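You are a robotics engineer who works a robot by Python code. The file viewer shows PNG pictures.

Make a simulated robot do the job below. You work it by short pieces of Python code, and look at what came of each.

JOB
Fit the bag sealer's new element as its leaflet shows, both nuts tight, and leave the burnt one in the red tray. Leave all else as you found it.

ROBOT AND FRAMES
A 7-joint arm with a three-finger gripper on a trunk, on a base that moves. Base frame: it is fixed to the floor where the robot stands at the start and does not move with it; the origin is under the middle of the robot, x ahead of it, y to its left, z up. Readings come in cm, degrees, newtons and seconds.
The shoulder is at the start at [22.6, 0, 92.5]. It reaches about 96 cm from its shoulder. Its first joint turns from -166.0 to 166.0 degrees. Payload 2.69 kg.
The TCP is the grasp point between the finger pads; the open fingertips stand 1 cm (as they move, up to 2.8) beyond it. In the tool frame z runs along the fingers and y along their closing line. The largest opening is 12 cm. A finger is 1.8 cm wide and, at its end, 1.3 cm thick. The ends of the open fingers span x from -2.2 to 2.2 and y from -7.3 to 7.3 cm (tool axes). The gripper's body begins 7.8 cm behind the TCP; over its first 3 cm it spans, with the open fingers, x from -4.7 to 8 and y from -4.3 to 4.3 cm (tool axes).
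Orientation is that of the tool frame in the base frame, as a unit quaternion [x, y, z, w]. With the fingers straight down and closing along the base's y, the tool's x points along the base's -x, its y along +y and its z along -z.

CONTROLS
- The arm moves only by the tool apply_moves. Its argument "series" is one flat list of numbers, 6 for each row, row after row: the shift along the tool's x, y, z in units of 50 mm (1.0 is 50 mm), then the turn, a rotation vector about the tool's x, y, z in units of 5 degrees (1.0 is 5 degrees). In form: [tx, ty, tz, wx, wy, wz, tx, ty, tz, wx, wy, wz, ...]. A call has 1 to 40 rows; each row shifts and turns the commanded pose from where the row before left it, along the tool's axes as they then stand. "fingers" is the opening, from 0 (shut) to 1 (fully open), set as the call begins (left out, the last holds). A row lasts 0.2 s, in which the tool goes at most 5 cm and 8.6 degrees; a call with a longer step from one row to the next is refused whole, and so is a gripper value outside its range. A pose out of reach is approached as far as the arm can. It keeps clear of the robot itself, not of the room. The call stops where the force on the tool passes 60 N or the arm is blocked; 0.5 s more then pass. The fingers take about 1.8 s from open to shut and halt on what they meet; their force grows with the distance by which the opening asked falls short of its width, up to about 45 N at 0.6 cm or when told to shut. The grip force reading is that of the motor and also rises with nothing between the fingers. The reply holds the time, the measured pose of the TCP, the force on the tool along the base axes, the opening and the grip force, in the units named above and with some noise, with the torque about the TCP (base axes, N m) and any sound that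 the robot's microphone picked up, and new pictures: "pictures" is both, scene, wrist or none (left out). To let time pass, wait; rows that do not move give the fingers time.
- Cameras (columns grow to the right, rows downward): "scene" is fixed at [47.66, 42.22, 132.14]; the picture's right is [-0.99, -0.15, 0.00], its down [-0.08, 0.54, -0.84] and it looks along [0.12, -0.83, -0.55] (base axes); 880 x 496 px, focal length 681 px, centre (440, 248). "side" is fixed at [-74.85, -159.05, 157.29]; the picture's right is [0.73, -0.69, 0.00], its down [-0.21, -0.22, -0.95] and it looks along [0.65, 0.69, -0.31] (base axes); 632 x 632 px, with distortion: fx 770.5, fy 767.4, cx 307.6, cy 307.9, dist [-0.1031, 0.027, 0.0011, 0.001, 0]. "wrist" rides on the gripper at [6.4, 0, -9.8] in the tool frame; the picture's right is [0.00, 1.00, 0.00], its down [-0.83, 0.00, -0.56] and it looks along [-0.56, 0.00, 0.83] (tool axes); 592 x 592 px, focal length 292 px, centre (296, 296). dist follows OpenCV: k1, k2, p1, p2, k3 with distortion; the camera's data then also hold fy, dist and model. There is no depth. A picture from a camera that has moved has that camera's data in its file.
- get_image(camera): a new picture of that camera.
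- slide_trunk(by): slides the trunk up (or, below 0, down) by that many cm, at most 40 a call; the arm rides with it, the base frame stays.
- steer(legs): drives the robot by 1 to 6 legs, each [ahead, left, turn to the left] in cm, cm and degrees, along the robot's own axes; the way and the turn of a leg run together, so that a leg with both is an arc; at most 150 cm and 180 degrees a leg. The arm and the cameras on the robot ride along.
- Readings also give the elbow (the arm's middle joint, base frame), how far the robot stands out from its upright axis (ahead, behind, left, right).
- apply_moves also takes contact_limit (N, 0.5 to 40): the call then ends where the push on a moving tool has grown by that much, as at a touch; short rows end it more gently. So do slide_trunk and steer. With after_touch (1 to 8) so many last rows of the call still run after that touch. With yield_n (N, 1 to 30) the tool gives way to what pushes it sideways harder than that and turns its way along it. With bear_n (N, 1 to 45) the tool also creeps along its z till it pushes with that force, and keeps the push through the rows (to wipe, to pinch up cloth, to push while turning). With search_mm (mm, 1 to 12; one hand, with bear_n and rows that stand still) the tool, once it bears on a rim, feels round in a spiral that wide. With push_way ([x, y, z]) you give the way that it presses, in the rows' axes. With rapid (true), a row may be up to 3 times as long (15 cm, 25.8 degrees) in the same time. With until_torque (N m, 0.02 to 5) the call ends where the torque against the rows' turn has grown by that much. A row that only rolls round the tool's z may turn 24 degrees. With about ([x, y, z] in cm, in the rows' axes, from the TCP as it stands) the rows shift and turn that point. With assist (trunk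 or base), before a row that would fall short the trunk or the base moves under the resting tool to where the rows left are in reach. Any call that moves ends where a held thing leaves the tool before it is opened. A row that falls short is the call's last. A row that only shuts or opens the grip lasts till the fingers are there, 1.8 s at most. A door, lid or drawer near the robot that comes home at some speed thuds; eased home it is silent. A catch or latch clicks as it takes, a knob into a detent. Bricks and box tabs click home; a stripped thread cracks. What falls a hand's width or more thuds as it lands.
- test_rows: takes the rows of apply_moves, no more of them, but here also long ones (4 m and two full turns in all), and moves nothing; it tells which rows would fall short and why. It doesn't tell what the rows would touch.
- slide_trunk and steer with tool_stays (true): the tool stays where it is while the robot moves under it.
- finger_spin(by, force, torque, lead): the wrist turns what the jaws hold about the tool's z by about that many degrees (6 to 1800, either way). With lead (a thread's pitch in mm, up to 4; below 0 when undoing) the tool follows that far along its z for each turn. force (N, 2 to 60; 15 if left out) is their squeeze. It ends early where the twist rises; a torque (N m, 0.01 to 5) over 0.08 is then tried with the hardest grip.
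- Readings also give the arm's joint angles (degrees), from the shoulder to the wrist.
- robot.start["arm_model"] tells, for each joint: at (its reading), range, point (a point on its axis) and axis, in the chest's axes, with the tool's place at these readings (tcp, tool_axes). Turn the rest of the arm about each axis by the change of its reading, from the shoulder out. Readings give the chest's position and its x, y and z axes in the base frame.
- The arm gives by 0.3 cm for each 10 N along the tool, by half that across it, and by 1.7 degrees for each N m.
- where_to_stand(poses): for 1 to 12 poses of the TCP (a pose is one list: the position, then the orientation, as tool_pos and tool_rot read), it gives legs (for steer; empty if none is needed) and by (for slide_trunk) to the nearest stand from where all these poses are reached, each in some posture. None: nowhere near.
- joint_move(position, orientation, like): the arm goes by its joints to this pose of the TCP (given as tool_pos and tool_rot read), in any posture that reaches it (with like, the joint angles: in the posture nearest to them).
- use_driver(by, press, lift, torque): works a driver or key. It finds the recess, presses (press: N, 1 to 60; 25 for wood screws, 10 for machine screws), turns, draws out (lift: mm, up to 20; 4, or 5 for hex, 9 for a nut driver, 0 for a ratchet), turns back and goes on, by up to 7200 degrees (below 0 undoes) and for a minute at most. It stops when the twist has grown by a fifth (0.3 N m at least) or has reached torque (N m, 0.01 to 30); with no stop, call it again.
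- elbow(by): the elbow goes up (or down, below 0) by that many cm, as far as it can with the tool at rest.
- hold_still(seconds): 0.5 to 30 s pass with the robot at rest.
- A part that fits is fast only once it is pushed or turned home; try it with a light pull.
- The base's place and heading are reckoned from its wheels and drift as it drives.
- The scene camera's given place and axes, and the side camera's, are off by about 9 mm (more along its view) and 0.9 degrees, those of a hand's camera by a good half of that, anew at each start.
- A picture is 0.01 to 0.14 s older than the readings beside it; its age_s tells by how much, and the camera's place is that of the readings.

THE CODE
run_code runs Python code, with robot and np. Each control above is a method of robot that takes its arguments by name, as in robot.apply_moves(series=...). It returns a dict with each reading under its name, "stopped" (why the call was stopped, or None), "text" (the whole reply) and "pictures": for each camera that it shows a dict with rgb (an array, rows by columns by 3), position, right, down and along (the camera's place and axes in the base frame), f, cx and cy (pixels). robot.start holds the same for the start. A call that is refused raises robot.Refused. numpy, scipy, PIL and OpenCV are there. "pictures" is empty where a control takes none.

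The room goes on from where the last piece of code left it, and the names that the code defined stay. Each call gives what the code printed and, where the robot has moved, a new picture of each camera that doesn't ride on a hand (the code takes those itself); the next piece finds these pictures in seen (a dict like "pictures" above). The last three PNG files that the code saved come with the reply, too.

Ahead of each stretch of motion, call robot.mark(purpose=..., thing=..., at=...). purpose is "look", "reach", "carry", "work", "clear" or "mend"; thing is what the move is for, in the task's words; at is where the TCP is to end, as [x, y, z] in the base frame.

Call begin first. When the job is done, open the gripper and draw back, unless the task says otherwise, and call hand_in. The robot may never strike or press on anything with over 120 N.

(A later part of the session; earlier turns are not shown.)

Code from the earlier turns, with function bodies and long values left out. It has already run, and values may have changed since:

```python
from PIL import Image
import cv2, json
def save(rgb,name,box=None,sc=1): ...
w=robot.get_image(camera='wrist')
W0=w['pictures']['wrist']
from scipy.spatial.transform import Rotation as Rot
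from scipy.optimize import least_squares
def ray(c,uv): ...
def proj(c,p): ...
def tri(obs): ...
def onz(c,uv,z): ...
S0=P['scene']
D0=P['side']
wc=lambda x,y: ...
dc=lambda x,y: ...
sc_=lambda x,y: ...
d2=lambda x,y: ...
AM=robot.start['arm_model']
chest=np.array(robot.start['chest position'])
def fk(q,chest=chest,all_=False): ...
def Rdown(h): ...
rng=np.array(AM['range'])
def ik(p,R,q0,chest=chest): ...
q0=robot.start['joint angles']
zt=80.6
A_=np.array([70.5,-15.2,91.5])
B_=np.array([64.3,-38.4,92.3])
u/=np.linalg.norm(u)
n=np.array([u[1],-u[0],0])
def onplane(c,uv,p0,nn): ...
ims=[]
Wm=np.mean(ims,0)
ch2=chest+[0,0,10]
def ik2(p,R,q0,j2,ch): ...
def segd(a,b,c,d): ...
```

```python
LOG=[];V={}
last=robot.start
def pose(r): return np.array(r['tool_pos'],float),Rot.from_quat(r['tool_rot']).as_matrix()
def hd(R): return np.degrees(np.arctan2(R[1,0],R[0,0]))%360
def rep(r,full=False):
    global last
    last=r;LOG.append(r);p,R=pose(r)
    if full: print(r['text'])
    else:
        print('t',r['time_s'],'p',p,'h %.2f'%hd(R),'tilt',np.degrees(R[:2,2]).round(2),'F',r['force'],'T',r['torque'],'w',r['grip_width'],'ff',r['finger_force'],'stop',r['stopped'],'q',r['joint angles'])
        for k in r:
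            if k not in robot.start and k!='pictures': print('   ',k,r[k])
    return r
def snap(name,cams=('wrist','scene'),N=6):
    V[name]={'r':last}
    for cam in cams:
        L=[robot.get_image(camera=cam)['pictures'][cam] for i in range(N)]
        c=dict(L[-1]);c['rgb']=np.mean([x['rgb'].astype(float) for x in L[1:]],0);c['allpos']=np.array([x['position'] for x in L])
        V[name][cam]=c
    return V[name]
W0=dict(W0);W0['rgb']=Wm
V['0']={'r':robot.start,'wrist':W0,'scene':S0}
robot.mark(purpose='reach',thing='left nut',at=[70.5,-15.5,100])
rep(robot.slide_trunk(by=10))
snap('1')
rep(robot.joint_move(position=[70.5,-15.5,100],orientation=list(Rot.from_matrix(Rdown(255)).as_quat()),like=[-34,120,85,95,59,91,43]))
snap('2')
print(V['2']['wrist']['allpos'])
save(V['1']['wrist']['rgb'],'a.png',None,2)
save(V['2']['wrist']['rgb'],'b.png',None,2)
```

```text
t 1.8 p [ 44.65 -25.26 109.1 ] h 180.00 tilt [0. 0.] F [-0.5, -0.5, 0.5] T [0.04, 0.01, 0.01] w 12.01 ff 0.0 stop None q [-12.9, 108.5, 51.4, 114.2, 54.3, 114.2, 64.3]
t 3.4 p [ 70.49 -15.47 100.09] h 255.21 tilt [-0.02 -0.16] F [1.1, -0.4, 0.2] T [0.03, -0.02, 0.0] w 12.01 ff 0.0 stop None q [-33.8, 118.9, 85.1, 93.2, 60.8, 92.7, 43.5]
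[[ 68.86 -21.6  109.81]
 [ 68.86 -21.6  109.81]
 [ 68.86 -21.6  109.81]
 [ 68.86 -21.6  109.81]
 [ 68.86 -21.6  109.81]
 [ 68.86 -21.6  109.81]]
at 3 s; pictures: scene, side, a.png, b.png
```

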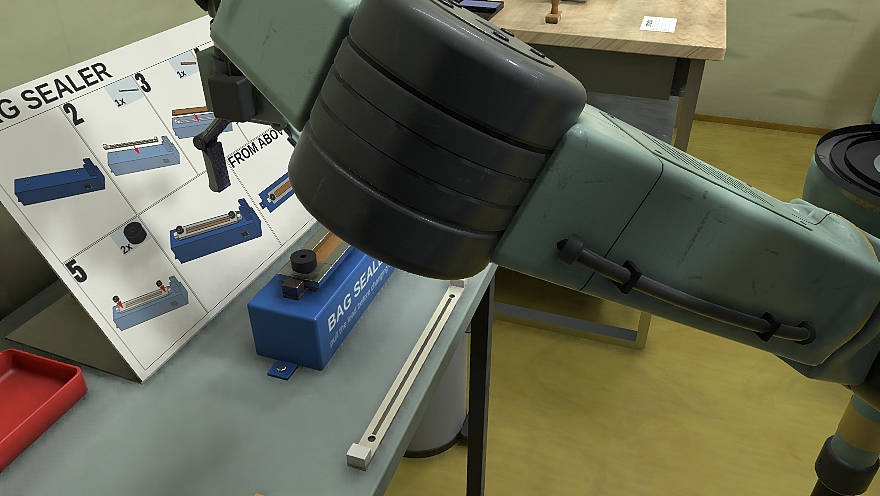

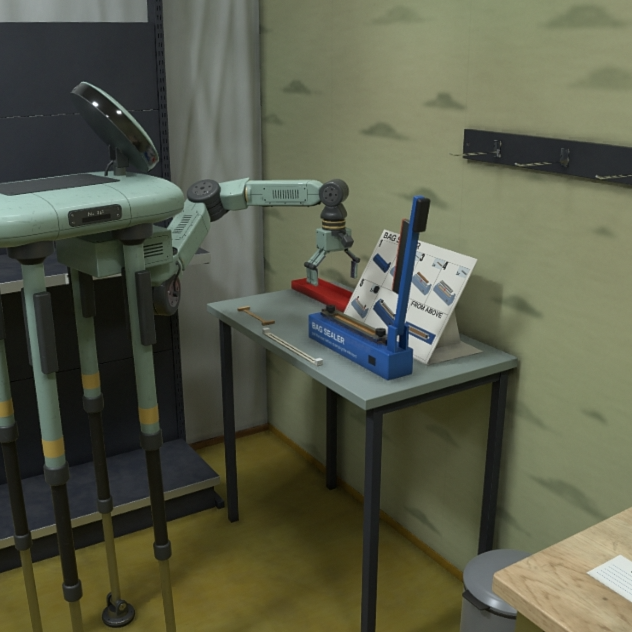

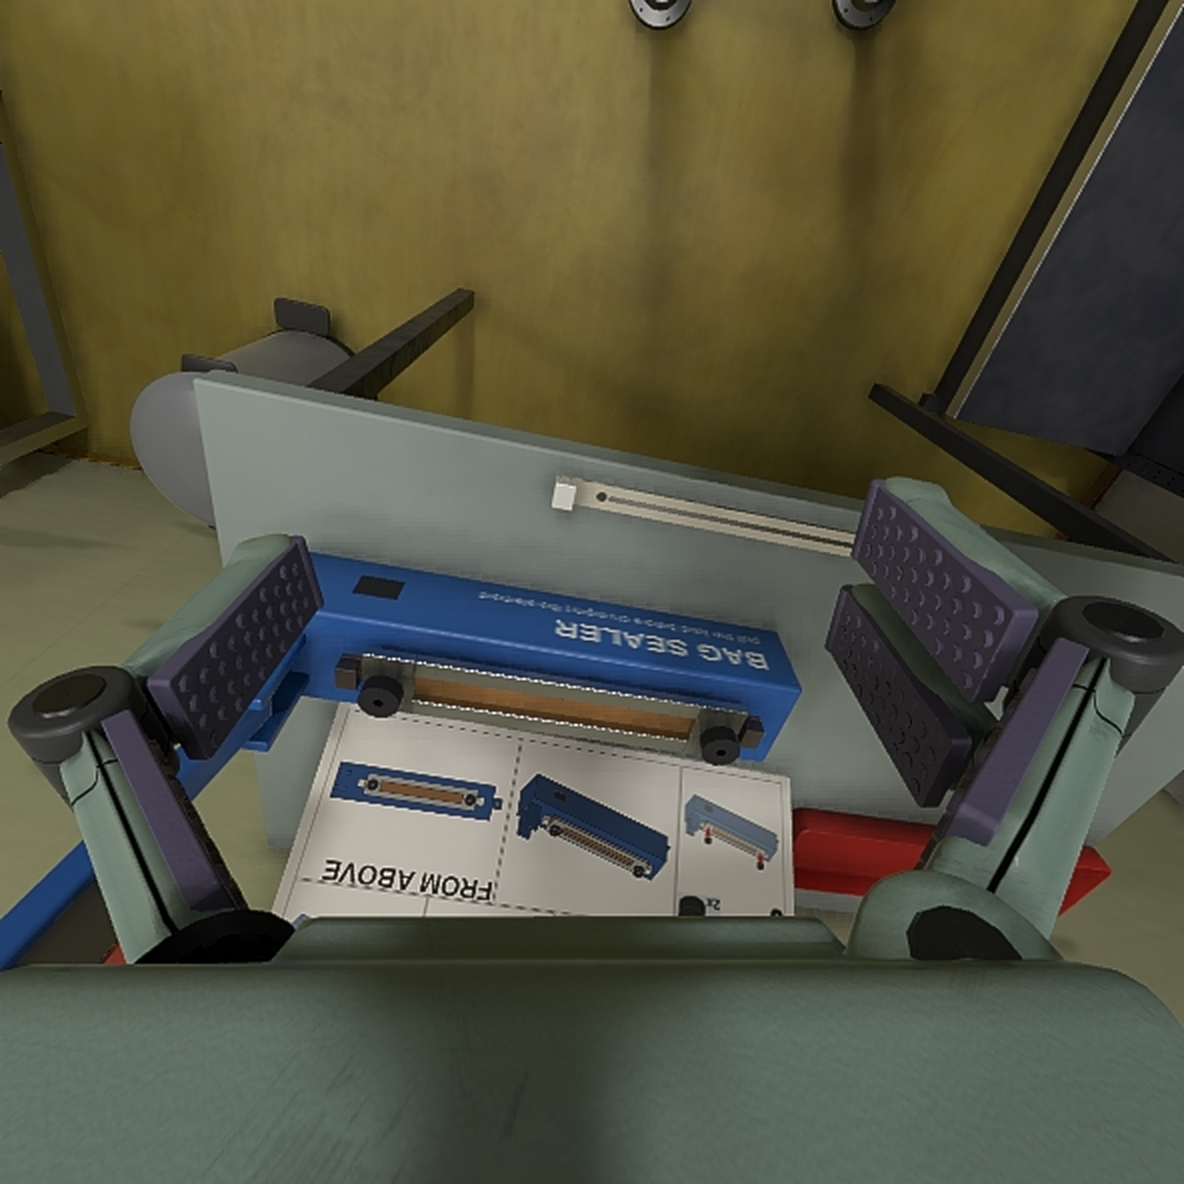

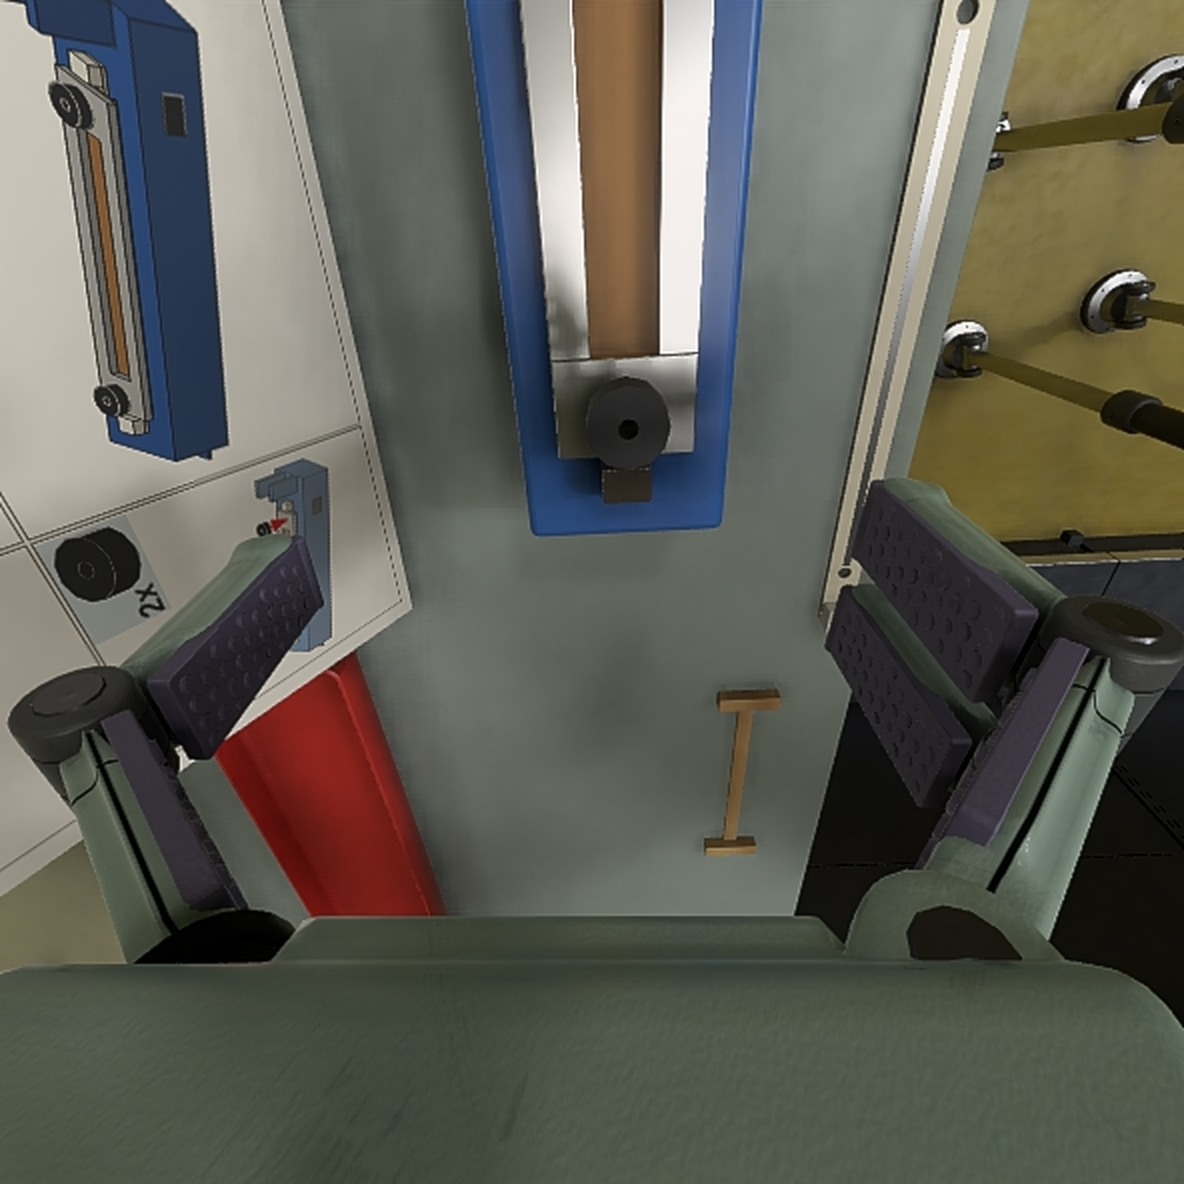

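```python
np.set_printoptions(precision=4,suppress=True)
def camR(c): 
    M=np.c_[c['right'],c['down'],c['along']];U,_,Vt=np.linalg.svd(M);return U@Vt
for k in V:
    p,R=pose(V[k]['r']);c=V[k]['wrist']
    print(k,V[k]['r']['tool_rot'],c['position'],R.T@(c['position']-p),(R.T@camR(c)).T.ravel(),V[k]['r']['chest position'],V[k]['r']['robot x, y, heading'])
    print('   ',camR(c).T.ravel(), fk(V[k]['r']['joint angles'],np.array([12.6,0,92.5 if k=='0' else 102.5]))[0])
from PIL import ImageDraw
def mosaic(items,name,half=12,sc=12,cols=4):
    n=len(items);s=2*half*sc;M=Image.new('RGB',(cols*s,((n+cols-1)//cols)*s))
    for i,(lab,rgb,uv) in enumerate(items):
        A=np.array([[1/sc,0,uv[0]-half-0.5+0.5/sc],[0,1/sc,uv[1]-half-0.5+0.5/sc]])
        t=cv2.warpAffine(np.asarray(rgb,np.float32),A,(s,s),flags=cv2.INTER_CUBIC|cv2.WARP_INVERSE_MAP)
        lo,hi=np.percentile(t,[0.2,99.8]);t=np.clip((t-lo)/(hi-lo),0,1)**0.75*255
        im=Image.fromarray(t.astype(np.uint8));d=ImageDraw.Draw(im)
        for a,b in((-20,-5),(5,20)):
            d.line([s/2+a,s/2,s/2+b,s/2],fill=(255,0,0));d.line([s/2,s/2+a,s/2,s/2+b],fill=(255,0,0))
        d.text((3,3),'%s %.1f %.1f'%(lab,uv[0],uv[1]),fill=(255,255,0));d.rectangle([0,0,s-1,s-1],outline=(0,0,0))
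        M.paste(im,((i%cols)*s,(i//cols)*s))
    M.save(name)
def blob(rgb,uv,rad,sign=-1,fr=0.5):
    sc=8;half=rad;s=int(2*half*sc)
    A=np.array([[1/sc,0,uv[0]-half-0.5+0.5/sc],[0,1/sc,uv[1]-half-0.5+0.5/sc]])
    t=sign*cv2.warpAffine(np.asarray(rgb,np.float32).mean(2),A,(s,s),flags=cv2.INTER_CUBIC|cv2.WARP_INVERSE_MAP)
    yy,xx=np.mgrid[:s,:s];rr=np.hypot(xx-s/2+.5,yy-s/2+.5)/sc
    cen=t[rr<1].mean();out=np.median(t[(rr>rad*.75)&(rr<rad)])
    m=((t>out+(cen-out)*fr)&(rr<rad)).astype(np.uint8);_,lab=cv2.connectedComponents(m);m=lab==lab[s//2,s//2]
    return np.array([uv[0]-half+(xx[m].mean()+.5)/sc,uv[1]-half+(yy[m].mean()+.5)/sc]),np.sqrt(m.sum()/np.pi)*2/sc
S2=V['2']['scene']
def img(k): return S2['rgb'] if k=='S' else V[k]['wrist']['rgb']
OBS=[('nA','0',(378,448.5)),('nA','1',(360.5,376)),('nA','2',(314,214.7)),('nA','S',(302.7,256.3)),
('nB','0',(159.2,422.7)),('nB','1',(189.3,351)),('hR','0',(302.8,286.7)),('hR','1',(301,248.3)),
('hR','2',(483.8,5)),('hL','2',(422.3,286.2)),('hL','S',(371.7,438.5)),('lf','S',(142,383)),
('lf','1',(395.5,387.5)),('lf','2',(206.5,304)),('cF','0',(427.5,405.5)),('cF','1',(401,344.5)),
('cF','2',(360.5,263.5)),('cF','S',(317,320)),('cB','2',(266,268)),('cB','S',(247,304.5))]
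OBS=[(a,k,tuple(blob(img(k),uv,{'2':9}.get(k,4.5) if a[0]=='n' else 5)[0]) if a[0]=='n' else uv) for a,k,uv in OBS]
mosaic([(a+' '+k,img(k),uv) for a,k,uv in OBS],'a.png')
```

```text
0 [0.0, 1.0, 0.0, 0.0] [ 38.07 -25.19 108.88] [ 6.44  0.12 -9.92] [ 0.0054  1.     -0.0004 -0.8314  0.0042 -0.5557 -0.5557  0.0034  0.8314] [12.6, -0.12, 92.53] [0.13, 0.17, -0.1]
    [-0.0054  1.      0.0004  0.8314  0.0042  0.5557  0.5557  0.0034 -0.8314] [ 44.5206 -25.2778  99.0356]
1 [0.0, 1.0, 0.0, 0.0] [ 38.14 -25.25 118.9 ] [ 6.51  0.01 -9.8 ] [ 0.0036  1.     -0.0004 -0.8311  0.0028 -0.5561 -0.5561  0.0023  0.8311] [12.6, -0.02, 102.41] [0.13, 0.17, -0.1]
    [-0.0036  1.      0.0004  0.8311  0.0028  0.5561  0.5561  0.0023 -0.8311] [ 44.5079 -25.2833 109.0939]
2 [-0.61, 0.792, -0.001, -0.001] [ 68.86 -21.6  109.81] [ 6.3702  0.0073 -9.7022] [ 0.0014  1.      0.0001 -0.8311  0.0012 -0.5561 -0.5561  0.0007  0.8311] [12.59, -0.01, 102.37] [0.13, 0.17, -0.1]
    [-0.9672  0.254  -0.0004  0.2112  0.8054  0.5538  0.141   0.5355 -0.8327] [ 70.5101 -15.5064 100.0559]
at 3 s; pictures: a.png
```

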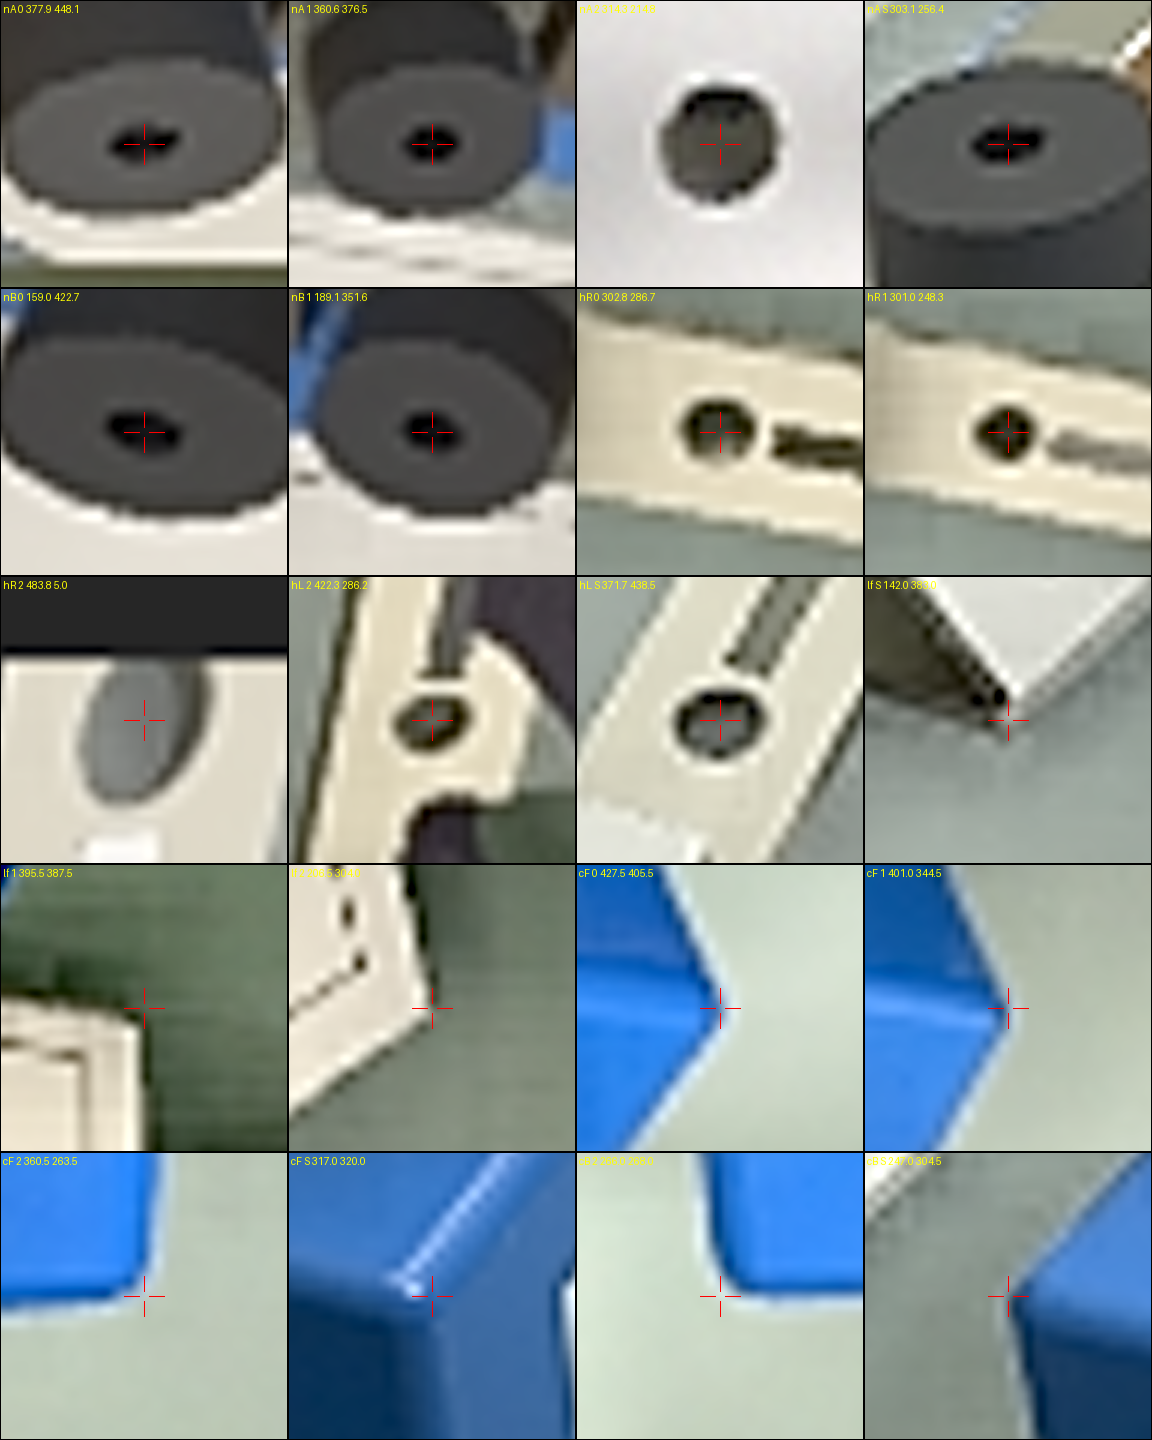

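```python
CN=np.array([6.4,0,-9.8]);CRN=np.c_[[0,1,0],[-0.8311,0,-0.5561],[-0.5561,0,0.8311]];U,_,Vt=np.linalg.svd(CRN);CRN=U@Vt
def est(k):
    r=V[k]['r'];p,R=pose(r);c=V[k]['wrist']
    Rc=camR(c)@CRN.T
    cz=92.5 if k=='0' else CHZ
    pf,Rf=fk(r['joint angles'],np.array([12.6,0,cz]))
    U,_,Vt=np.linalg.svd(Rf);Rf=U@Vt
    Rm=Rot.from_matrix([R,Rc,Rf]).mean([1,0.7,1.5]).as_matrix()
    pc=c['position']-Rm@CN
    if abs(r['chest position'][2]-cz)>0.25: pf[2]+=r['chest position'][2]-cz
    return (p*.7+pc+pf)/2.7,Rm
CHZ=102.42
fix={('hR','2'):(483.9,4.8),('lf','S'):(142.3,381.7),('lf','1'):(395.2,388.5),('lf','2'):(206.7,304.5),('hL','2'):(422.3,286.4),('hL','S'):(371.7,438.7),('hR','0'):(302.7,286.7),('hR','1'):(300.9,248.4)}
OBS=[(a,k,fix.get((a,k),uv),0.3 if a[0]!='c' else 1.2) for a,k,uv in OBS]
TOOLP=[((0.85,-6,0.97),(150.75,268.75)),((-0.85,-6,0.97),(162,301.75)),((2.15,6,.97),(437,240.5)),((0.45,6,.97),(425.5,278.75)),((-0.45,6,.97),(421.5,293.25)),((-2.15,6,.97),(412.25,323.75))]
def mkcam(p,R,f,cx,cy): return {'position':p,'right':R[:,0],'down':R[:,1],'along':R[:,2],'f':f,'cx':cx,'cy':cy}
def rv(x): return Rot.from_rotvec(np.radians(x)).as_matrix()
EXTRA=lambda pt:[(pt['nA'][2]-pt['nB'][2])/0.03,(pt['hL'][2]-pt['hR'][2])/0.01,(np.linalg.norm(pt['nA']-pt['nB'])-np.linalg.norm(pt['hL']-pt['hR']))/0.02]
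PT={}
def bundle(show=True):
    global CP,CR,SC,VP,PT
    names=sorted({o[0] for o in OBS});views=sorted({o[1] for o in OBS if o[1]!='S'})
    E={k:est(k) for k in views}
    x0=np.r_[np.zeros(12+6*len(views)),np.concatenate([PT[a] if a in PT else tri([(S2 if o[1]=='S' else V[o[1]]['wrist'],o[2]) for o in OBS if o[0]==a])[0] for a in names])]
    def unpack(x):
        cp=CN+x[:3];cr=rv(x[3:6])@CRN
        cams={'S':mkcam(S0['position']+x[6:9],rv(x[9:12])@camR(S0),681.4,440,248)};vp={}
        for i,k in enumerate(views):
            p=E[k][0]+x[12+6*i:15+6*i];R=rv(x[15+6*i:18+6*i])@E[k][1];vp[k]=(p,R)
            cams[k]=mkcam(p+R@cp,R@cr,291.9,296,296)
        pt=dict(zip(names,x[12+6*len(views):].reshape(-1,3)))
        return cp,cr,cams,vp,pt
    def res(x):
        cp,cr,cams,vp,pt=unpack(x)
        r=[(proj(cams[k],pt[a])-uv)/s for a,k,uv,s in OBS]
        ct=mkcam(cp,cr,291.9,296,296)
        r+=[(proj(ct,t[0])-t[1])/(t[2] if len(t)>2 else 1.5) for t in TOOLP]
        r+=[x[:3]/0.4,x[3:6]/0.5,x[6:9]/0.9,x[9:12]/0.8]
        r+=[x[12:12+6*len(views)]/np.tile([.04]*3+[.08]*3,len(views)),np.array(EXTRA(pt))]
        return np.concatenate(r)
    s=least_squares(res,x0)
    CP,CR,cams,VP,PT=unpack(s.x);SC=cams['S']
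    sd=np.sqrt(np.diag(np.linalg.inv(s.jac.T@s.jac)))
    if show:
        print('chi2',2*s.cost,'dof',len(s.fun)-len(x0));print('wrist',s.x[:6],sd[:6]);print('scene',s.x[6:12],sd[6:12])
        for i,a in enumerate(names): print(a,PT[a],sd[12+6*len(views)+3*i:][:3])
        for i,o in enumerate(OBS):
            if np.abs(s.fun[2*i:2*i+2]).max()>2: print('  res',o,s.fun[2*i:2*i+2])
        print('tool res',s.fun[2*len(OBS):2*len(OBS)+2*len(TOOLP)].round(1))
        for i,k in enumerate(views): print('  view',k,s.x[12+6*i:18+6*i].round(2))
bundle()
d=PT['nA']-PT['nB'];print(np.linalg.norm(d),np.degrees(np.arctan2(d[1],d[0])))
d=PT['hL']-PT['hR'];print(np.linalg.norm(d),np.degrees(np.arctan2(d[1],d[0])))
```

```text
chi2 16.72328953808856 dof 34
wrist [ 0.4752  0.2008 -0.3989 -0.1639  0.1856 -0.1465] [0.0455 0.0475 0.0545 0.1411 0.1201 0.1478]
scene [-0.0759 -1.8263 -0.6084 -0.219   0.356  -1.0479] [0.4218 0.375  0.5902 0.4818 0.3251 0.2895]
cB [ 73.8116 -11.5684  88.6724] [0.1052 0.1156 0.1595]
cF [ 66.1173 -10.0452  88.723 ] [0.0854 0.0911 0.1261]
hL [59.0605 -1.6763 82.1634] [0.0644 0.0661 0.099 ]
hR [ 54.4173 -24.2063  82.164 ] [0.0716 0.0526 0.0984]
lf [83.5443 -5.6696 82.3218] [0.105  0.1053 0.1286]
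nA [ 68.898  -16.0305  92.0481] [0.054  0.0561 0.0892]
nB [ 64.2367 -38.5541  92.0419] [0.1299 0.079  0.0926]
tool res [ 0.4  0.2 -0.4 -0.2 -0.2  0.5  0.6 -1.  -0.1  0.7  0.6 -0.3]
  view 0 [ 0.01 -0.01  0.02 -0.02 -0.04 -0.01]
  view 1 [-0.02  0.   -0.02  0.02  0.04  0.  ]
  view 2 [ 0.01  0.01 -0.    0.   -0.    0.  ]
23.000847221841706 78.30756043525587
23.003397215226443 78.35500627499579
at 3 s; pictures: none, as the robot has not moved
```

```python
def wcam(k):
    p,R=VP[k] if k in VP else est(k);c=mkcam(p+R@CP,R@CR,291.9,296,296);c['rgb']=V[k]['wrist']['rgb'];return c
def setframe():
    global u,n,O,H
    u=PT['nA']-PT['nB'];u[2]=0;u/=np.linalg.norm(u);n=np.array([u[1],-u[0],0]);O=(PT['nA']+PT['nB'])/2*[1,1,0];H=np.degrees(np.arctan2(u[1],u[0]))
setframe()
def L2W(a,b,z): return O+u*a+n*b+np.array([0,0,z])
def W2L(p): return np.array([(p-O)@u,(p-O)@n,p[2]])
def zoom(rgb,name,box,sc,gam=0.7,lines=(),cam=None):
    x0,y0,x1,y1=box
    A=np.array([[1/sc,0,x0-0.5+0.5/sc],[0,1/sc,y0-0.5+0.5/sc]])
    t=cv2.warpAffine(np.asarray(rgb,np.float32),A,(int((x1-x0)*sc),int((y1-y0)*sc)),flags=cv2.INTER_CUBIC|cv2.WARP_INVERSE_MAP)
    im=Image.fromarray((np.clip(t/255,0,1)**gam*255).astype(np.uint8));d=ImageDraw.Draw(im)
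    for i,L in enumerate(lines):
        pts=[tuple((proj(cam,p)-[x0,y0])*sc) for p in L];d.line(pts,fill=[(255,0,0),(0,255,0),(255,255,0),(0,255,255),(255,0,255)][i%5])
    im.save(name)
def circ(c,r): 
    t=np.linspace(0,2*np.pi,49);return np.array(c)+np.c_[r*np.cos(t),r*np.sin(t),0*t]
def rect(a0,a1,b0,b1,z): return [L2W(a0,b0,z),L2W(a1,b0,z),L2W(a1,b1,z),L2W(a0,b1,z),L2W(a0,b0,z)]
zoom(S2['rgb'],'a.png',(260,230,350,320),12)
zoom(W0['rgb'],'b.png',(120,370,200,440),14)
zoom(V['2']['wrist']['rgb'],'c.png',(260,165,370,275),10)
```

```text
at 3 s; pictures: a.png, b.png, c.png
```

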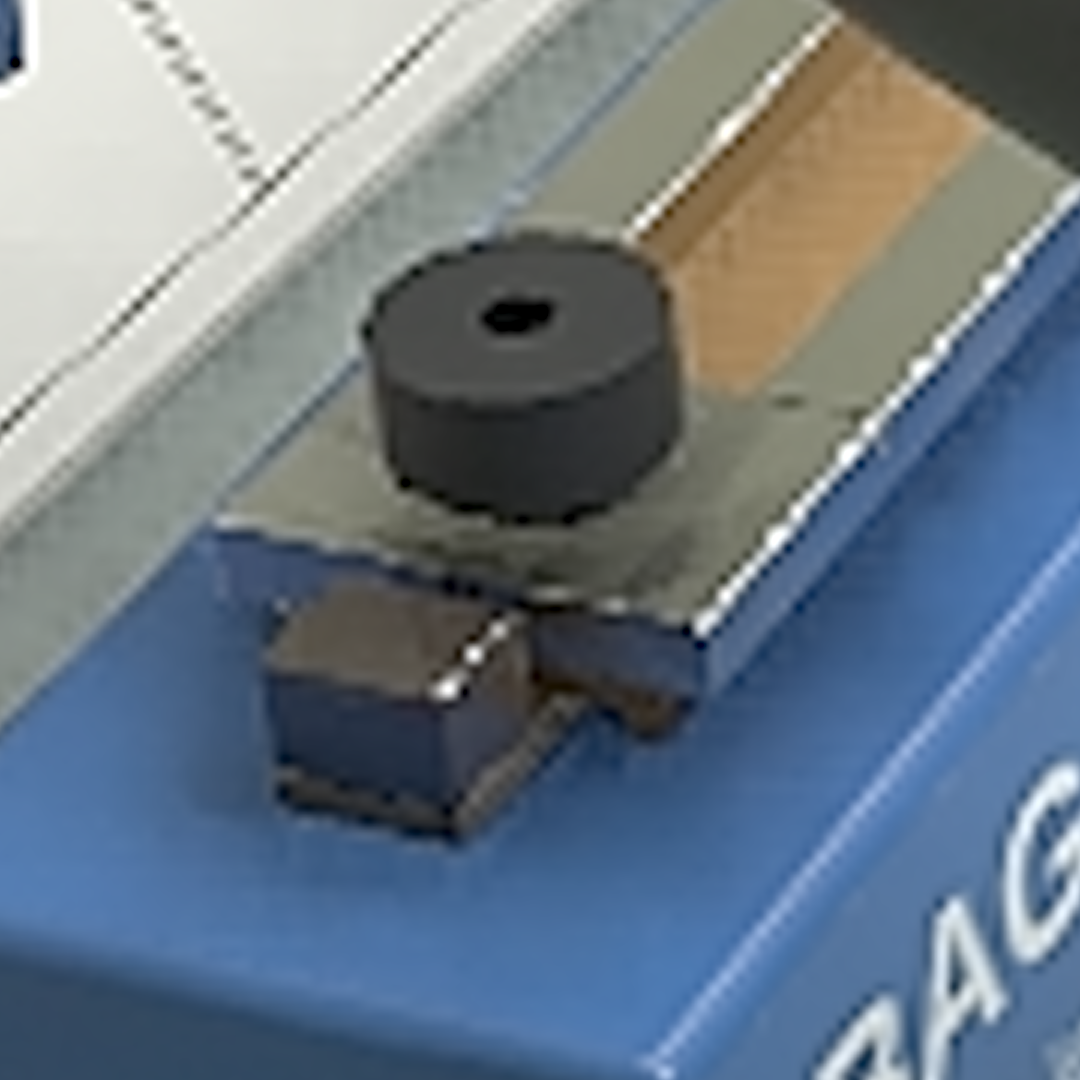

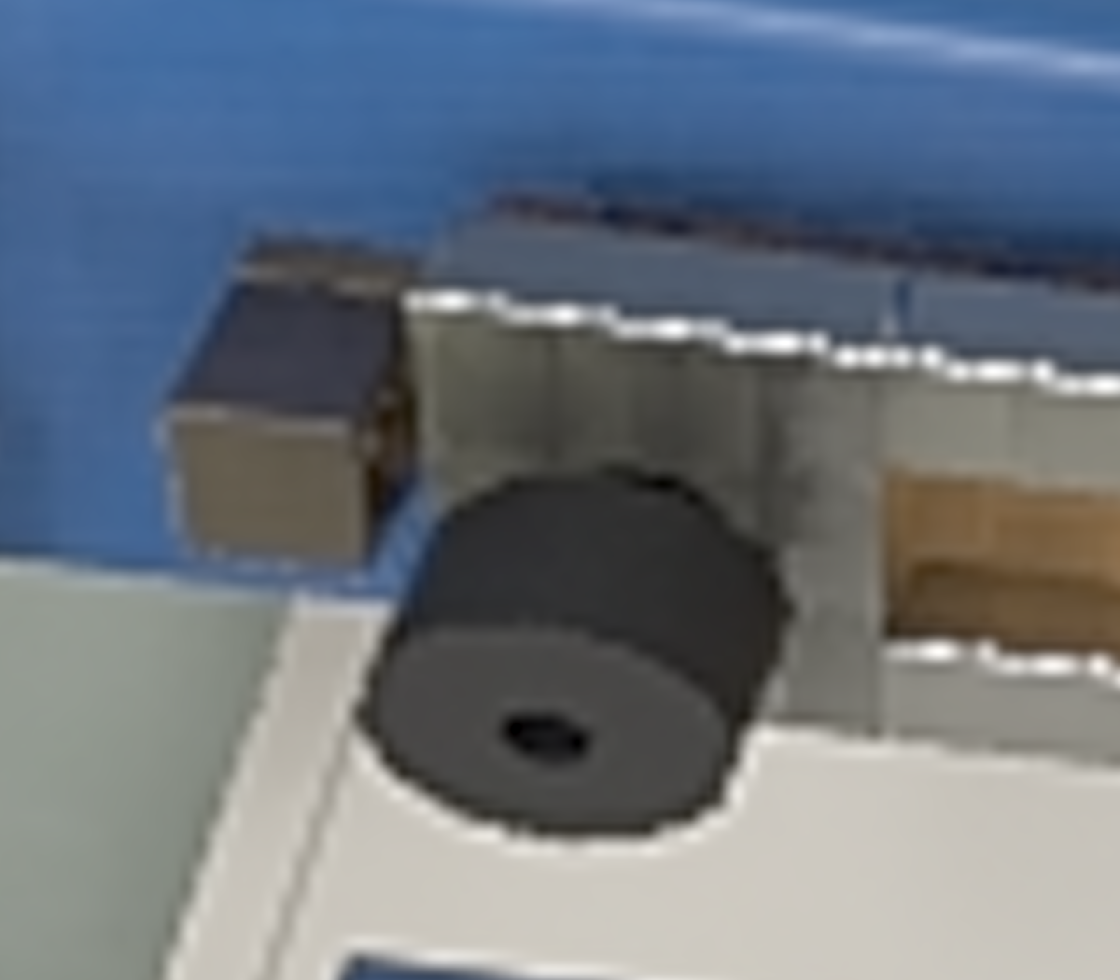

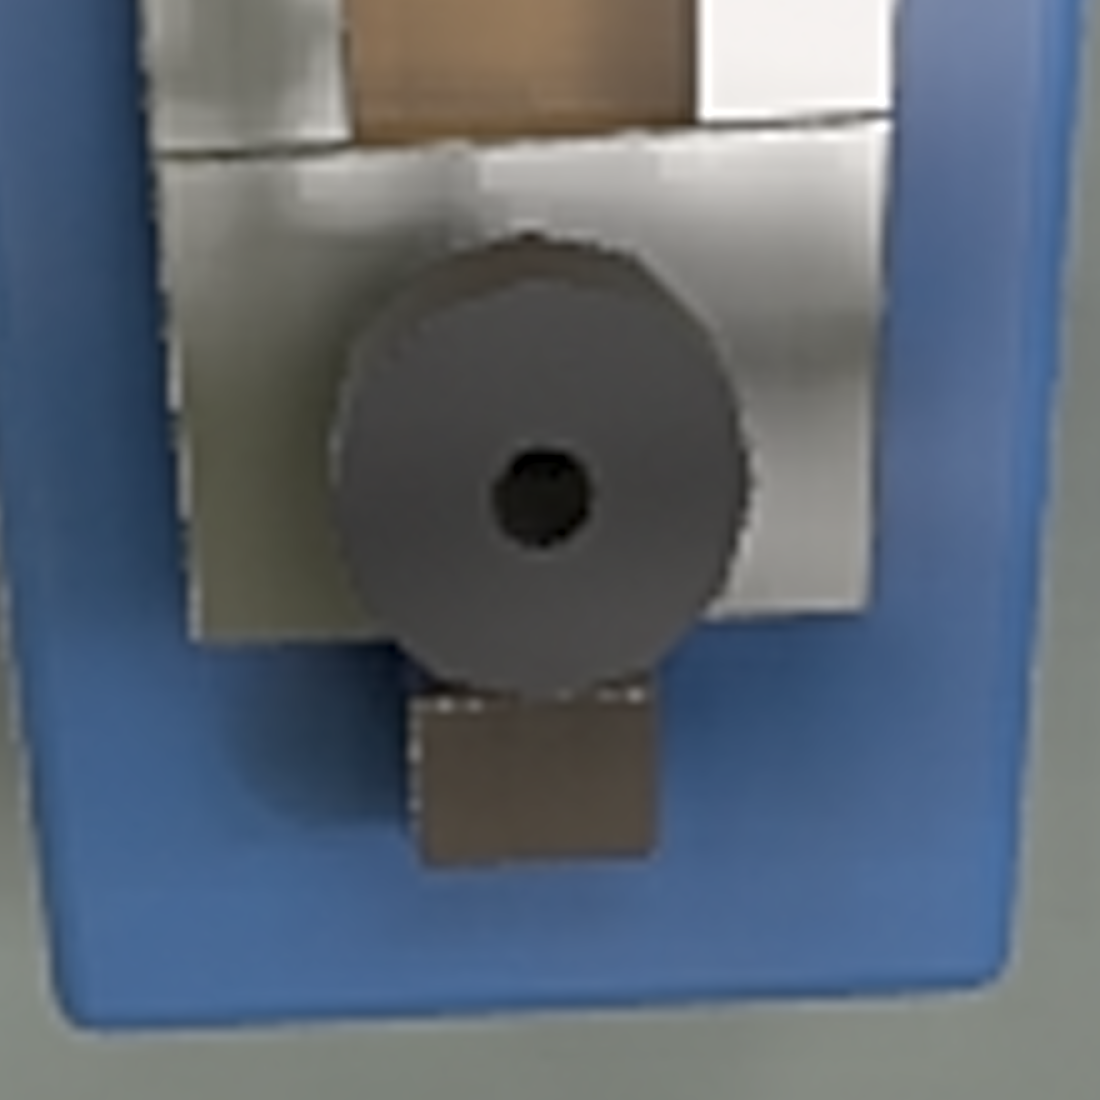

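```python
np.set_printoptions(precision=2,suppress=True)
c2=wcam('2');c0=wcam('0');c1=wcam('1')
s_=lambda x,y:(260+x/12,230+y/12);w_=lambda x,y:(260+x/10,165+y/10);z_=lambda x,y:(120+x/14,370+y/14)
for nm,a,b in [('frame front',(700,632),(870,612)),('frame back',(212,521),(192,645)),('blk front',(443,700),(660,857)),('blk back',(263,668),(420,868))]:
    p,e=tri([(SC,s_(*a)),(c2,w_(*b))]);print(nm,W2L(p),e)
for nm,a,aa in [('frame bottom',(703,706),13.1),('strip top',(660,722),12.9),('strip bot',(660,742),12.9),('blk bottom',(452,805),14.7),('el bottom',(455,843),14.7),('nut bottom',(480,518),12.8),('nut top',(472,400),12.8)]:
    print(nm,W2L(onplane(SC,s_(*a),L2W(aa,0,0),u)))
print('nut dia',np.linalg.norm(onz(c2,w_(335,490),92.05)-onz(c2,w_(752,490),92.05)),'hole',np.linalg.norm(onz(c2,w_(492,497),92.05)-onz(c2,w_(593,497),92.05)))
print('B frame corner',W2L(onplane(c0,z_(402,294),L2W(0,-2.3,0),n)),W2L(onplane(c0,z_(455,218),L2W(0,-2.3,0),n)),'strip',W2L(onplane(c0,z_(505,192),L2W(0,-2.0,0),n)))
print('B blk',W2L(onplane(c0,z_(168,408),L2W(0,-.8,0),n)),W2L(onplane(c0,z_(355,422),L2W(0,-.8,0),n)),W2L(onplane(c0,z_(258,232),L2W(0,-.8,0),n)))
print('sealer bottom',W2L(tri([(c0,wc(175,480)),(SC,sc_(487,562))])[0]))
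print('new el',W2L(PT['hL']),W2L(PT['hR']),'leaflet',W2L(PT['lf']))
print('rest',[W2L(onz(c2,(a/2,b/2),82.7)) for a,b in [(718,700),(780,697),(717,711),(780,709),(705,848),(756,846)]])
print('tray',[W2L(onz(SC,a,84.9)) for a in [(82,368),(10,349),(0,440)]])
zoom(V['2']['wrist']['rgb'],'a.png',(330,330,410,440),10)
zoom(V['2']['wrist']['rgb'],'b.png',(10,220,180,330),8)
print('lever pad',W2L(onplane(SC,(397,60),L2W(0,1.0,0),n)),W2L(onplane(c1,(52,481),L2W(0,-1.0,0),n)),W2L(onplane(c1,(123,372),L2W(0,2.0,0),n)))
```

```text
frame front [13.01 -2.37 90.3 ] [0.01, 0.01]
frame back [12.98  2.4  90.31] [0.02, 0.02]
blk front [14.76 -0.89 90.43] [0.01, 0.01]
blk back [14.78  0.86 90.35] [0.01, 0.01]
frame bottom [13.1  -2.36 89.57]
strip top [12.9  -1.79 89.12]
strip bot [12.9  -1.77 88.9 ]
blk bottom [14.7  -0.78 89.25]
el bottom [14.7  -0.76 88.84]
nut bottom [12.8  -0.19 90.83]
nut top [12.8  -0.27 92.08]
nut dia 2.6257625414031196 hole 0.636827319916585
B frame corner [-13.06  -2.3   90.24] [-12.96  -2.3   89.55] strip [-12.82  -2.    89.05]
B blk [-14.75  -0.8   90.35] [-13.47  -0.8   90.28] [-14.79  -0.8   88.79]
sealer bottom [16.8  -3.87 81.99]
new el [ 23.56 -12.54  82.16] [  0.56 -12.52  82.16] leaflet [24.61 12.24 82.32]
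rest [array([32.52, -5.92, 82.7 ]), array([32.47, -9.88, 82.7 ]), array([33.5 , -5.92, 82.7 ]), array([ 33.54, -10.01,  82.7 ]), array([48.66, -5.97, 82.7 ]), array([ 48.62, -10.  ,  82.7 ])]
tray [array([27.  , 16.73, 84.9 ]), array([27.2 , 25.62, 84.9 ]), array([36.57, 16.76, 84.9 ])]
lever pad [-17.69   1.   103.79] [-17.09  -1.   108.28] [-18.42   2.    94.94]
at 3 s; pictures: a.png, b.png
```

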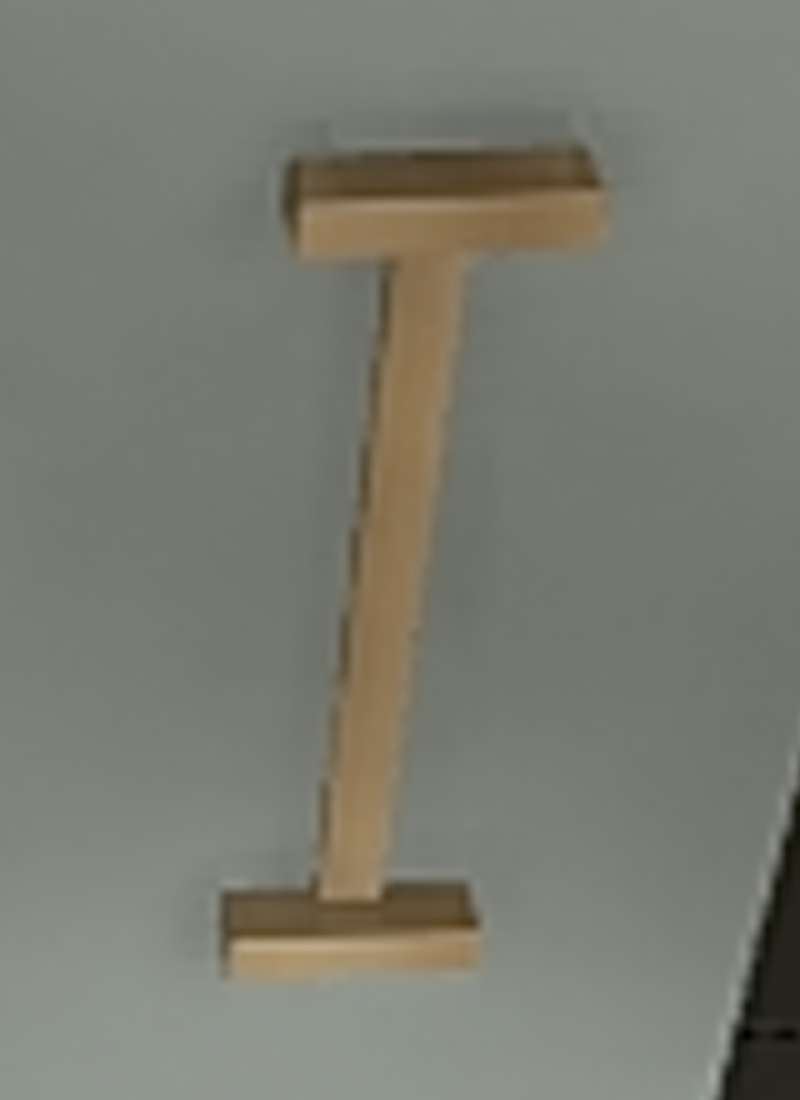

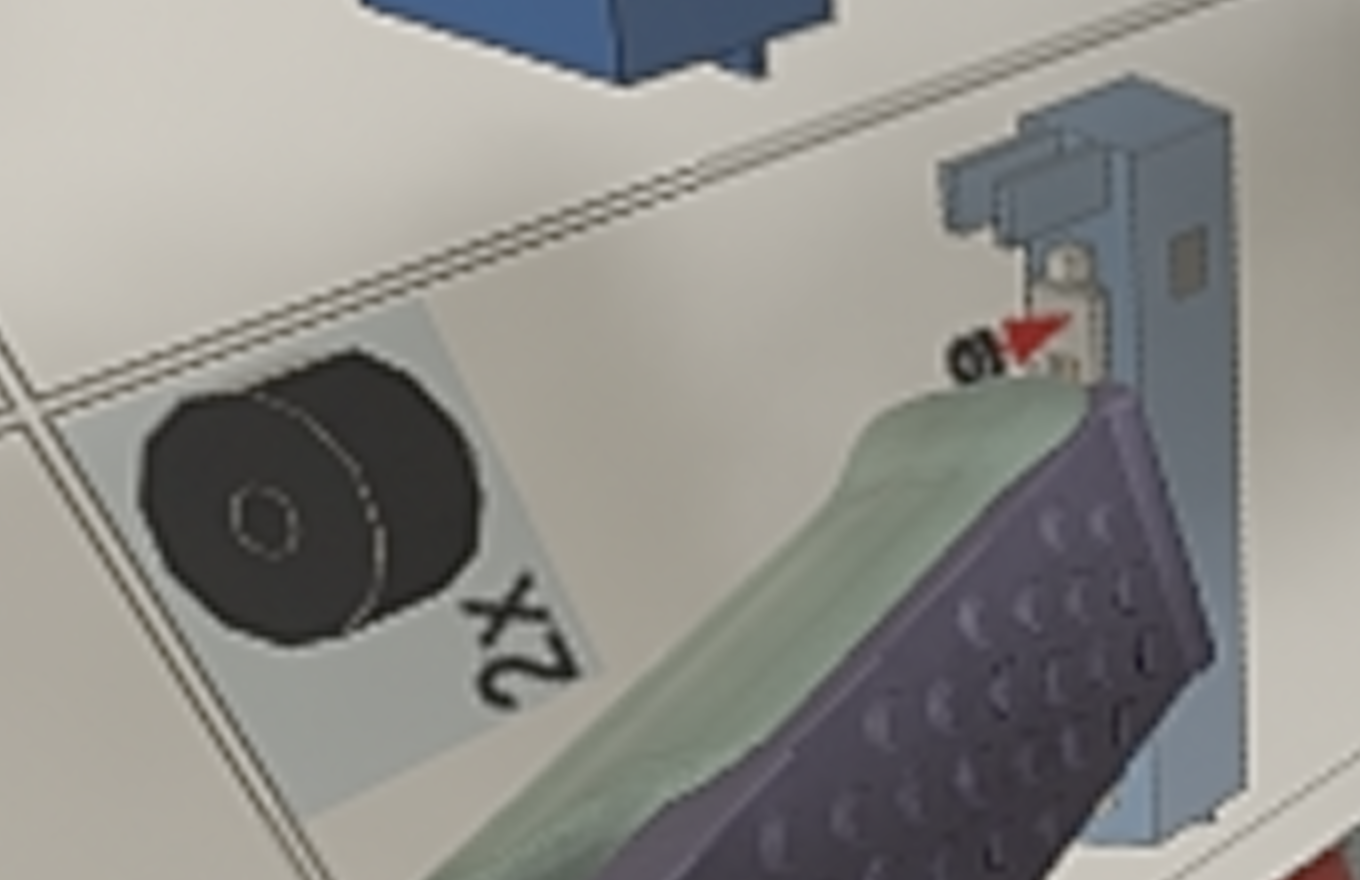

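```python
CMD=[np.array([70.5,-15.5,100.]),Rdown(255)];HC=255.
def rows_from(poses,start=None):
    p,R=start or CMD;rows=[]
    for p1,R1 in poses:
        rows+=list(R.T@(p1-p)/5)+list(np.degrees(Rot.from_matrix(R.T@R1).as_rotvec())/5);p,R=p1,R1
    return [float(x) for x in rows]
def path(wps,v=4.0,w=8.0,acc=1.2,rad=3.0,vend=0.0,v0=0.0):
    # wps: list of (pos,heading); rounded corners, eased speed; cm and deg per row
    k=v/w
    Q=[np.r_[CMD[0],HC*k]]+[np.r_[p,h*k] for p,h in wps];pts=[Q[0]]
    for i in range(1,len(Q)-1):
        a,b=Q[i-1]-Q[i],Q[i+1]-Q[i];la,lb=np.linalg.norm(a),np.linalg.norm(b)
        ra,rb=min(rad,la*.45),min(rad,lb*.45);A,B=Q[i]+a/la*ra,Q[i]+b/lb*rb
        pts+=[(1-t)**2*A+2*t*(1-t)*Q[i]+t*t*B for t in np.linspace(0,1,20)]
    pts=np.array(pts+[Q[-1]]);s=np.r_[0,np.cumsum(np.linalg.norm(np.diff(pts,axis=0),axis=1))];L=s[-1]
    ss=np.linspace(0,L,2001);sm=(ss[1:]+ss[:-1])/2
    vv=np.minimum(v,np.minimum(np.sqrt(v0**2+2*acc*sm),np.sqrt(vend**2+2*acc*(L-sm))));T=np.r_[0,np.cumsum(np.diff(ss)/vv)]
    N=max(1,int(np.ceil(T[-1])));si=np.interp(np.arange(1,N+1)*T[-1]/N,T,ss)
    X=np.array([np.interp(si,s,pts[:,j]) for j in range(4)]).T
    return [(x[:3],Rdown(x[3]/k)) for x in X]
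def go(wps,width=None,hold=0,full=False,v=4.0,w=8.0,acc=1.2,rad=3.0,**kw):
    global CMD,HC
    ps=path(wps,v,w,acc,rad) if wps else []
    ps+= [ps[-1] if ps else tuple(CMD)]*hold
    assert len(ps)<=40,len(ps)
    if width is not None: kw['fingers']=width/12
    r=robot.apply_moves(series=rows_from(ps),**kw);rep(r,full)
    CMD=[ps[-1][0].copy(),ps[-1][1].copy()]
    if wps: HC=wps[-1][1]
    p,R=pose(r);print('   rows',len(ps),'local',W2L(p),'err',p-CMD[0],'dh %.2f'%((hd(R)-HC+180)%360-180))
    if r['stopped']: print(r['text'])
    return r
def sync(k=None):
    global CMD,HC
    p,R=est(k) if k else pose(last);CMD=[p,R];HC=HC+(hd(R)-HC+180)%360-180
def XY(p,z): return np.array([p[0],p[1],z],float)
def mark(purpose,thing,at): robot.mark(purpose=purpose,thing=thing,at=[round(float(x),2) for x in at])
mark('reach','left nut',XY(PT['nA'],93.55))
go([(XY(PT['nA'],95.6),285)],width=3.8,w=5,v=2,acc=0.6)
snap('3');print(est('3')[0],hd(est('3')[1]))
c3=wcam('3');print(proj(c3,PT['nA']),blob(c3['rgb'],proj(c3,PT['nA']),12))
zoom(c3['rgb'],'a.png',(190,160,410,380),5,lines=[circ(PT['nA'],1.3)],cam=c3)
```

```text
t 5.8 p [ 68.9  -16.    95.55] h 285.11 tilt [ 0.25 -0.05] F [-0.6, -0.1, -0.9] T [0.02, 0.01, 0.03] w 3.73 ff 0.0 stop None q [-34.1, 110.9, 82.5, 99.8, 68.3, 93.4, 7.3]
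    joints allow a turn about the tool's z of [170.0, -180.0]
   rows 10 local [11.53 -0.   95.55] err [ 0.    0.03 -0.05] dh 0.11
[ 68.9  -15.98  95.6 ] 285.0747388992435
[291.51 259.13] (array([293.03, 259.99]), np.float64(11.805085643265823))
at 6 s; pictures: scene, side, a.png
```

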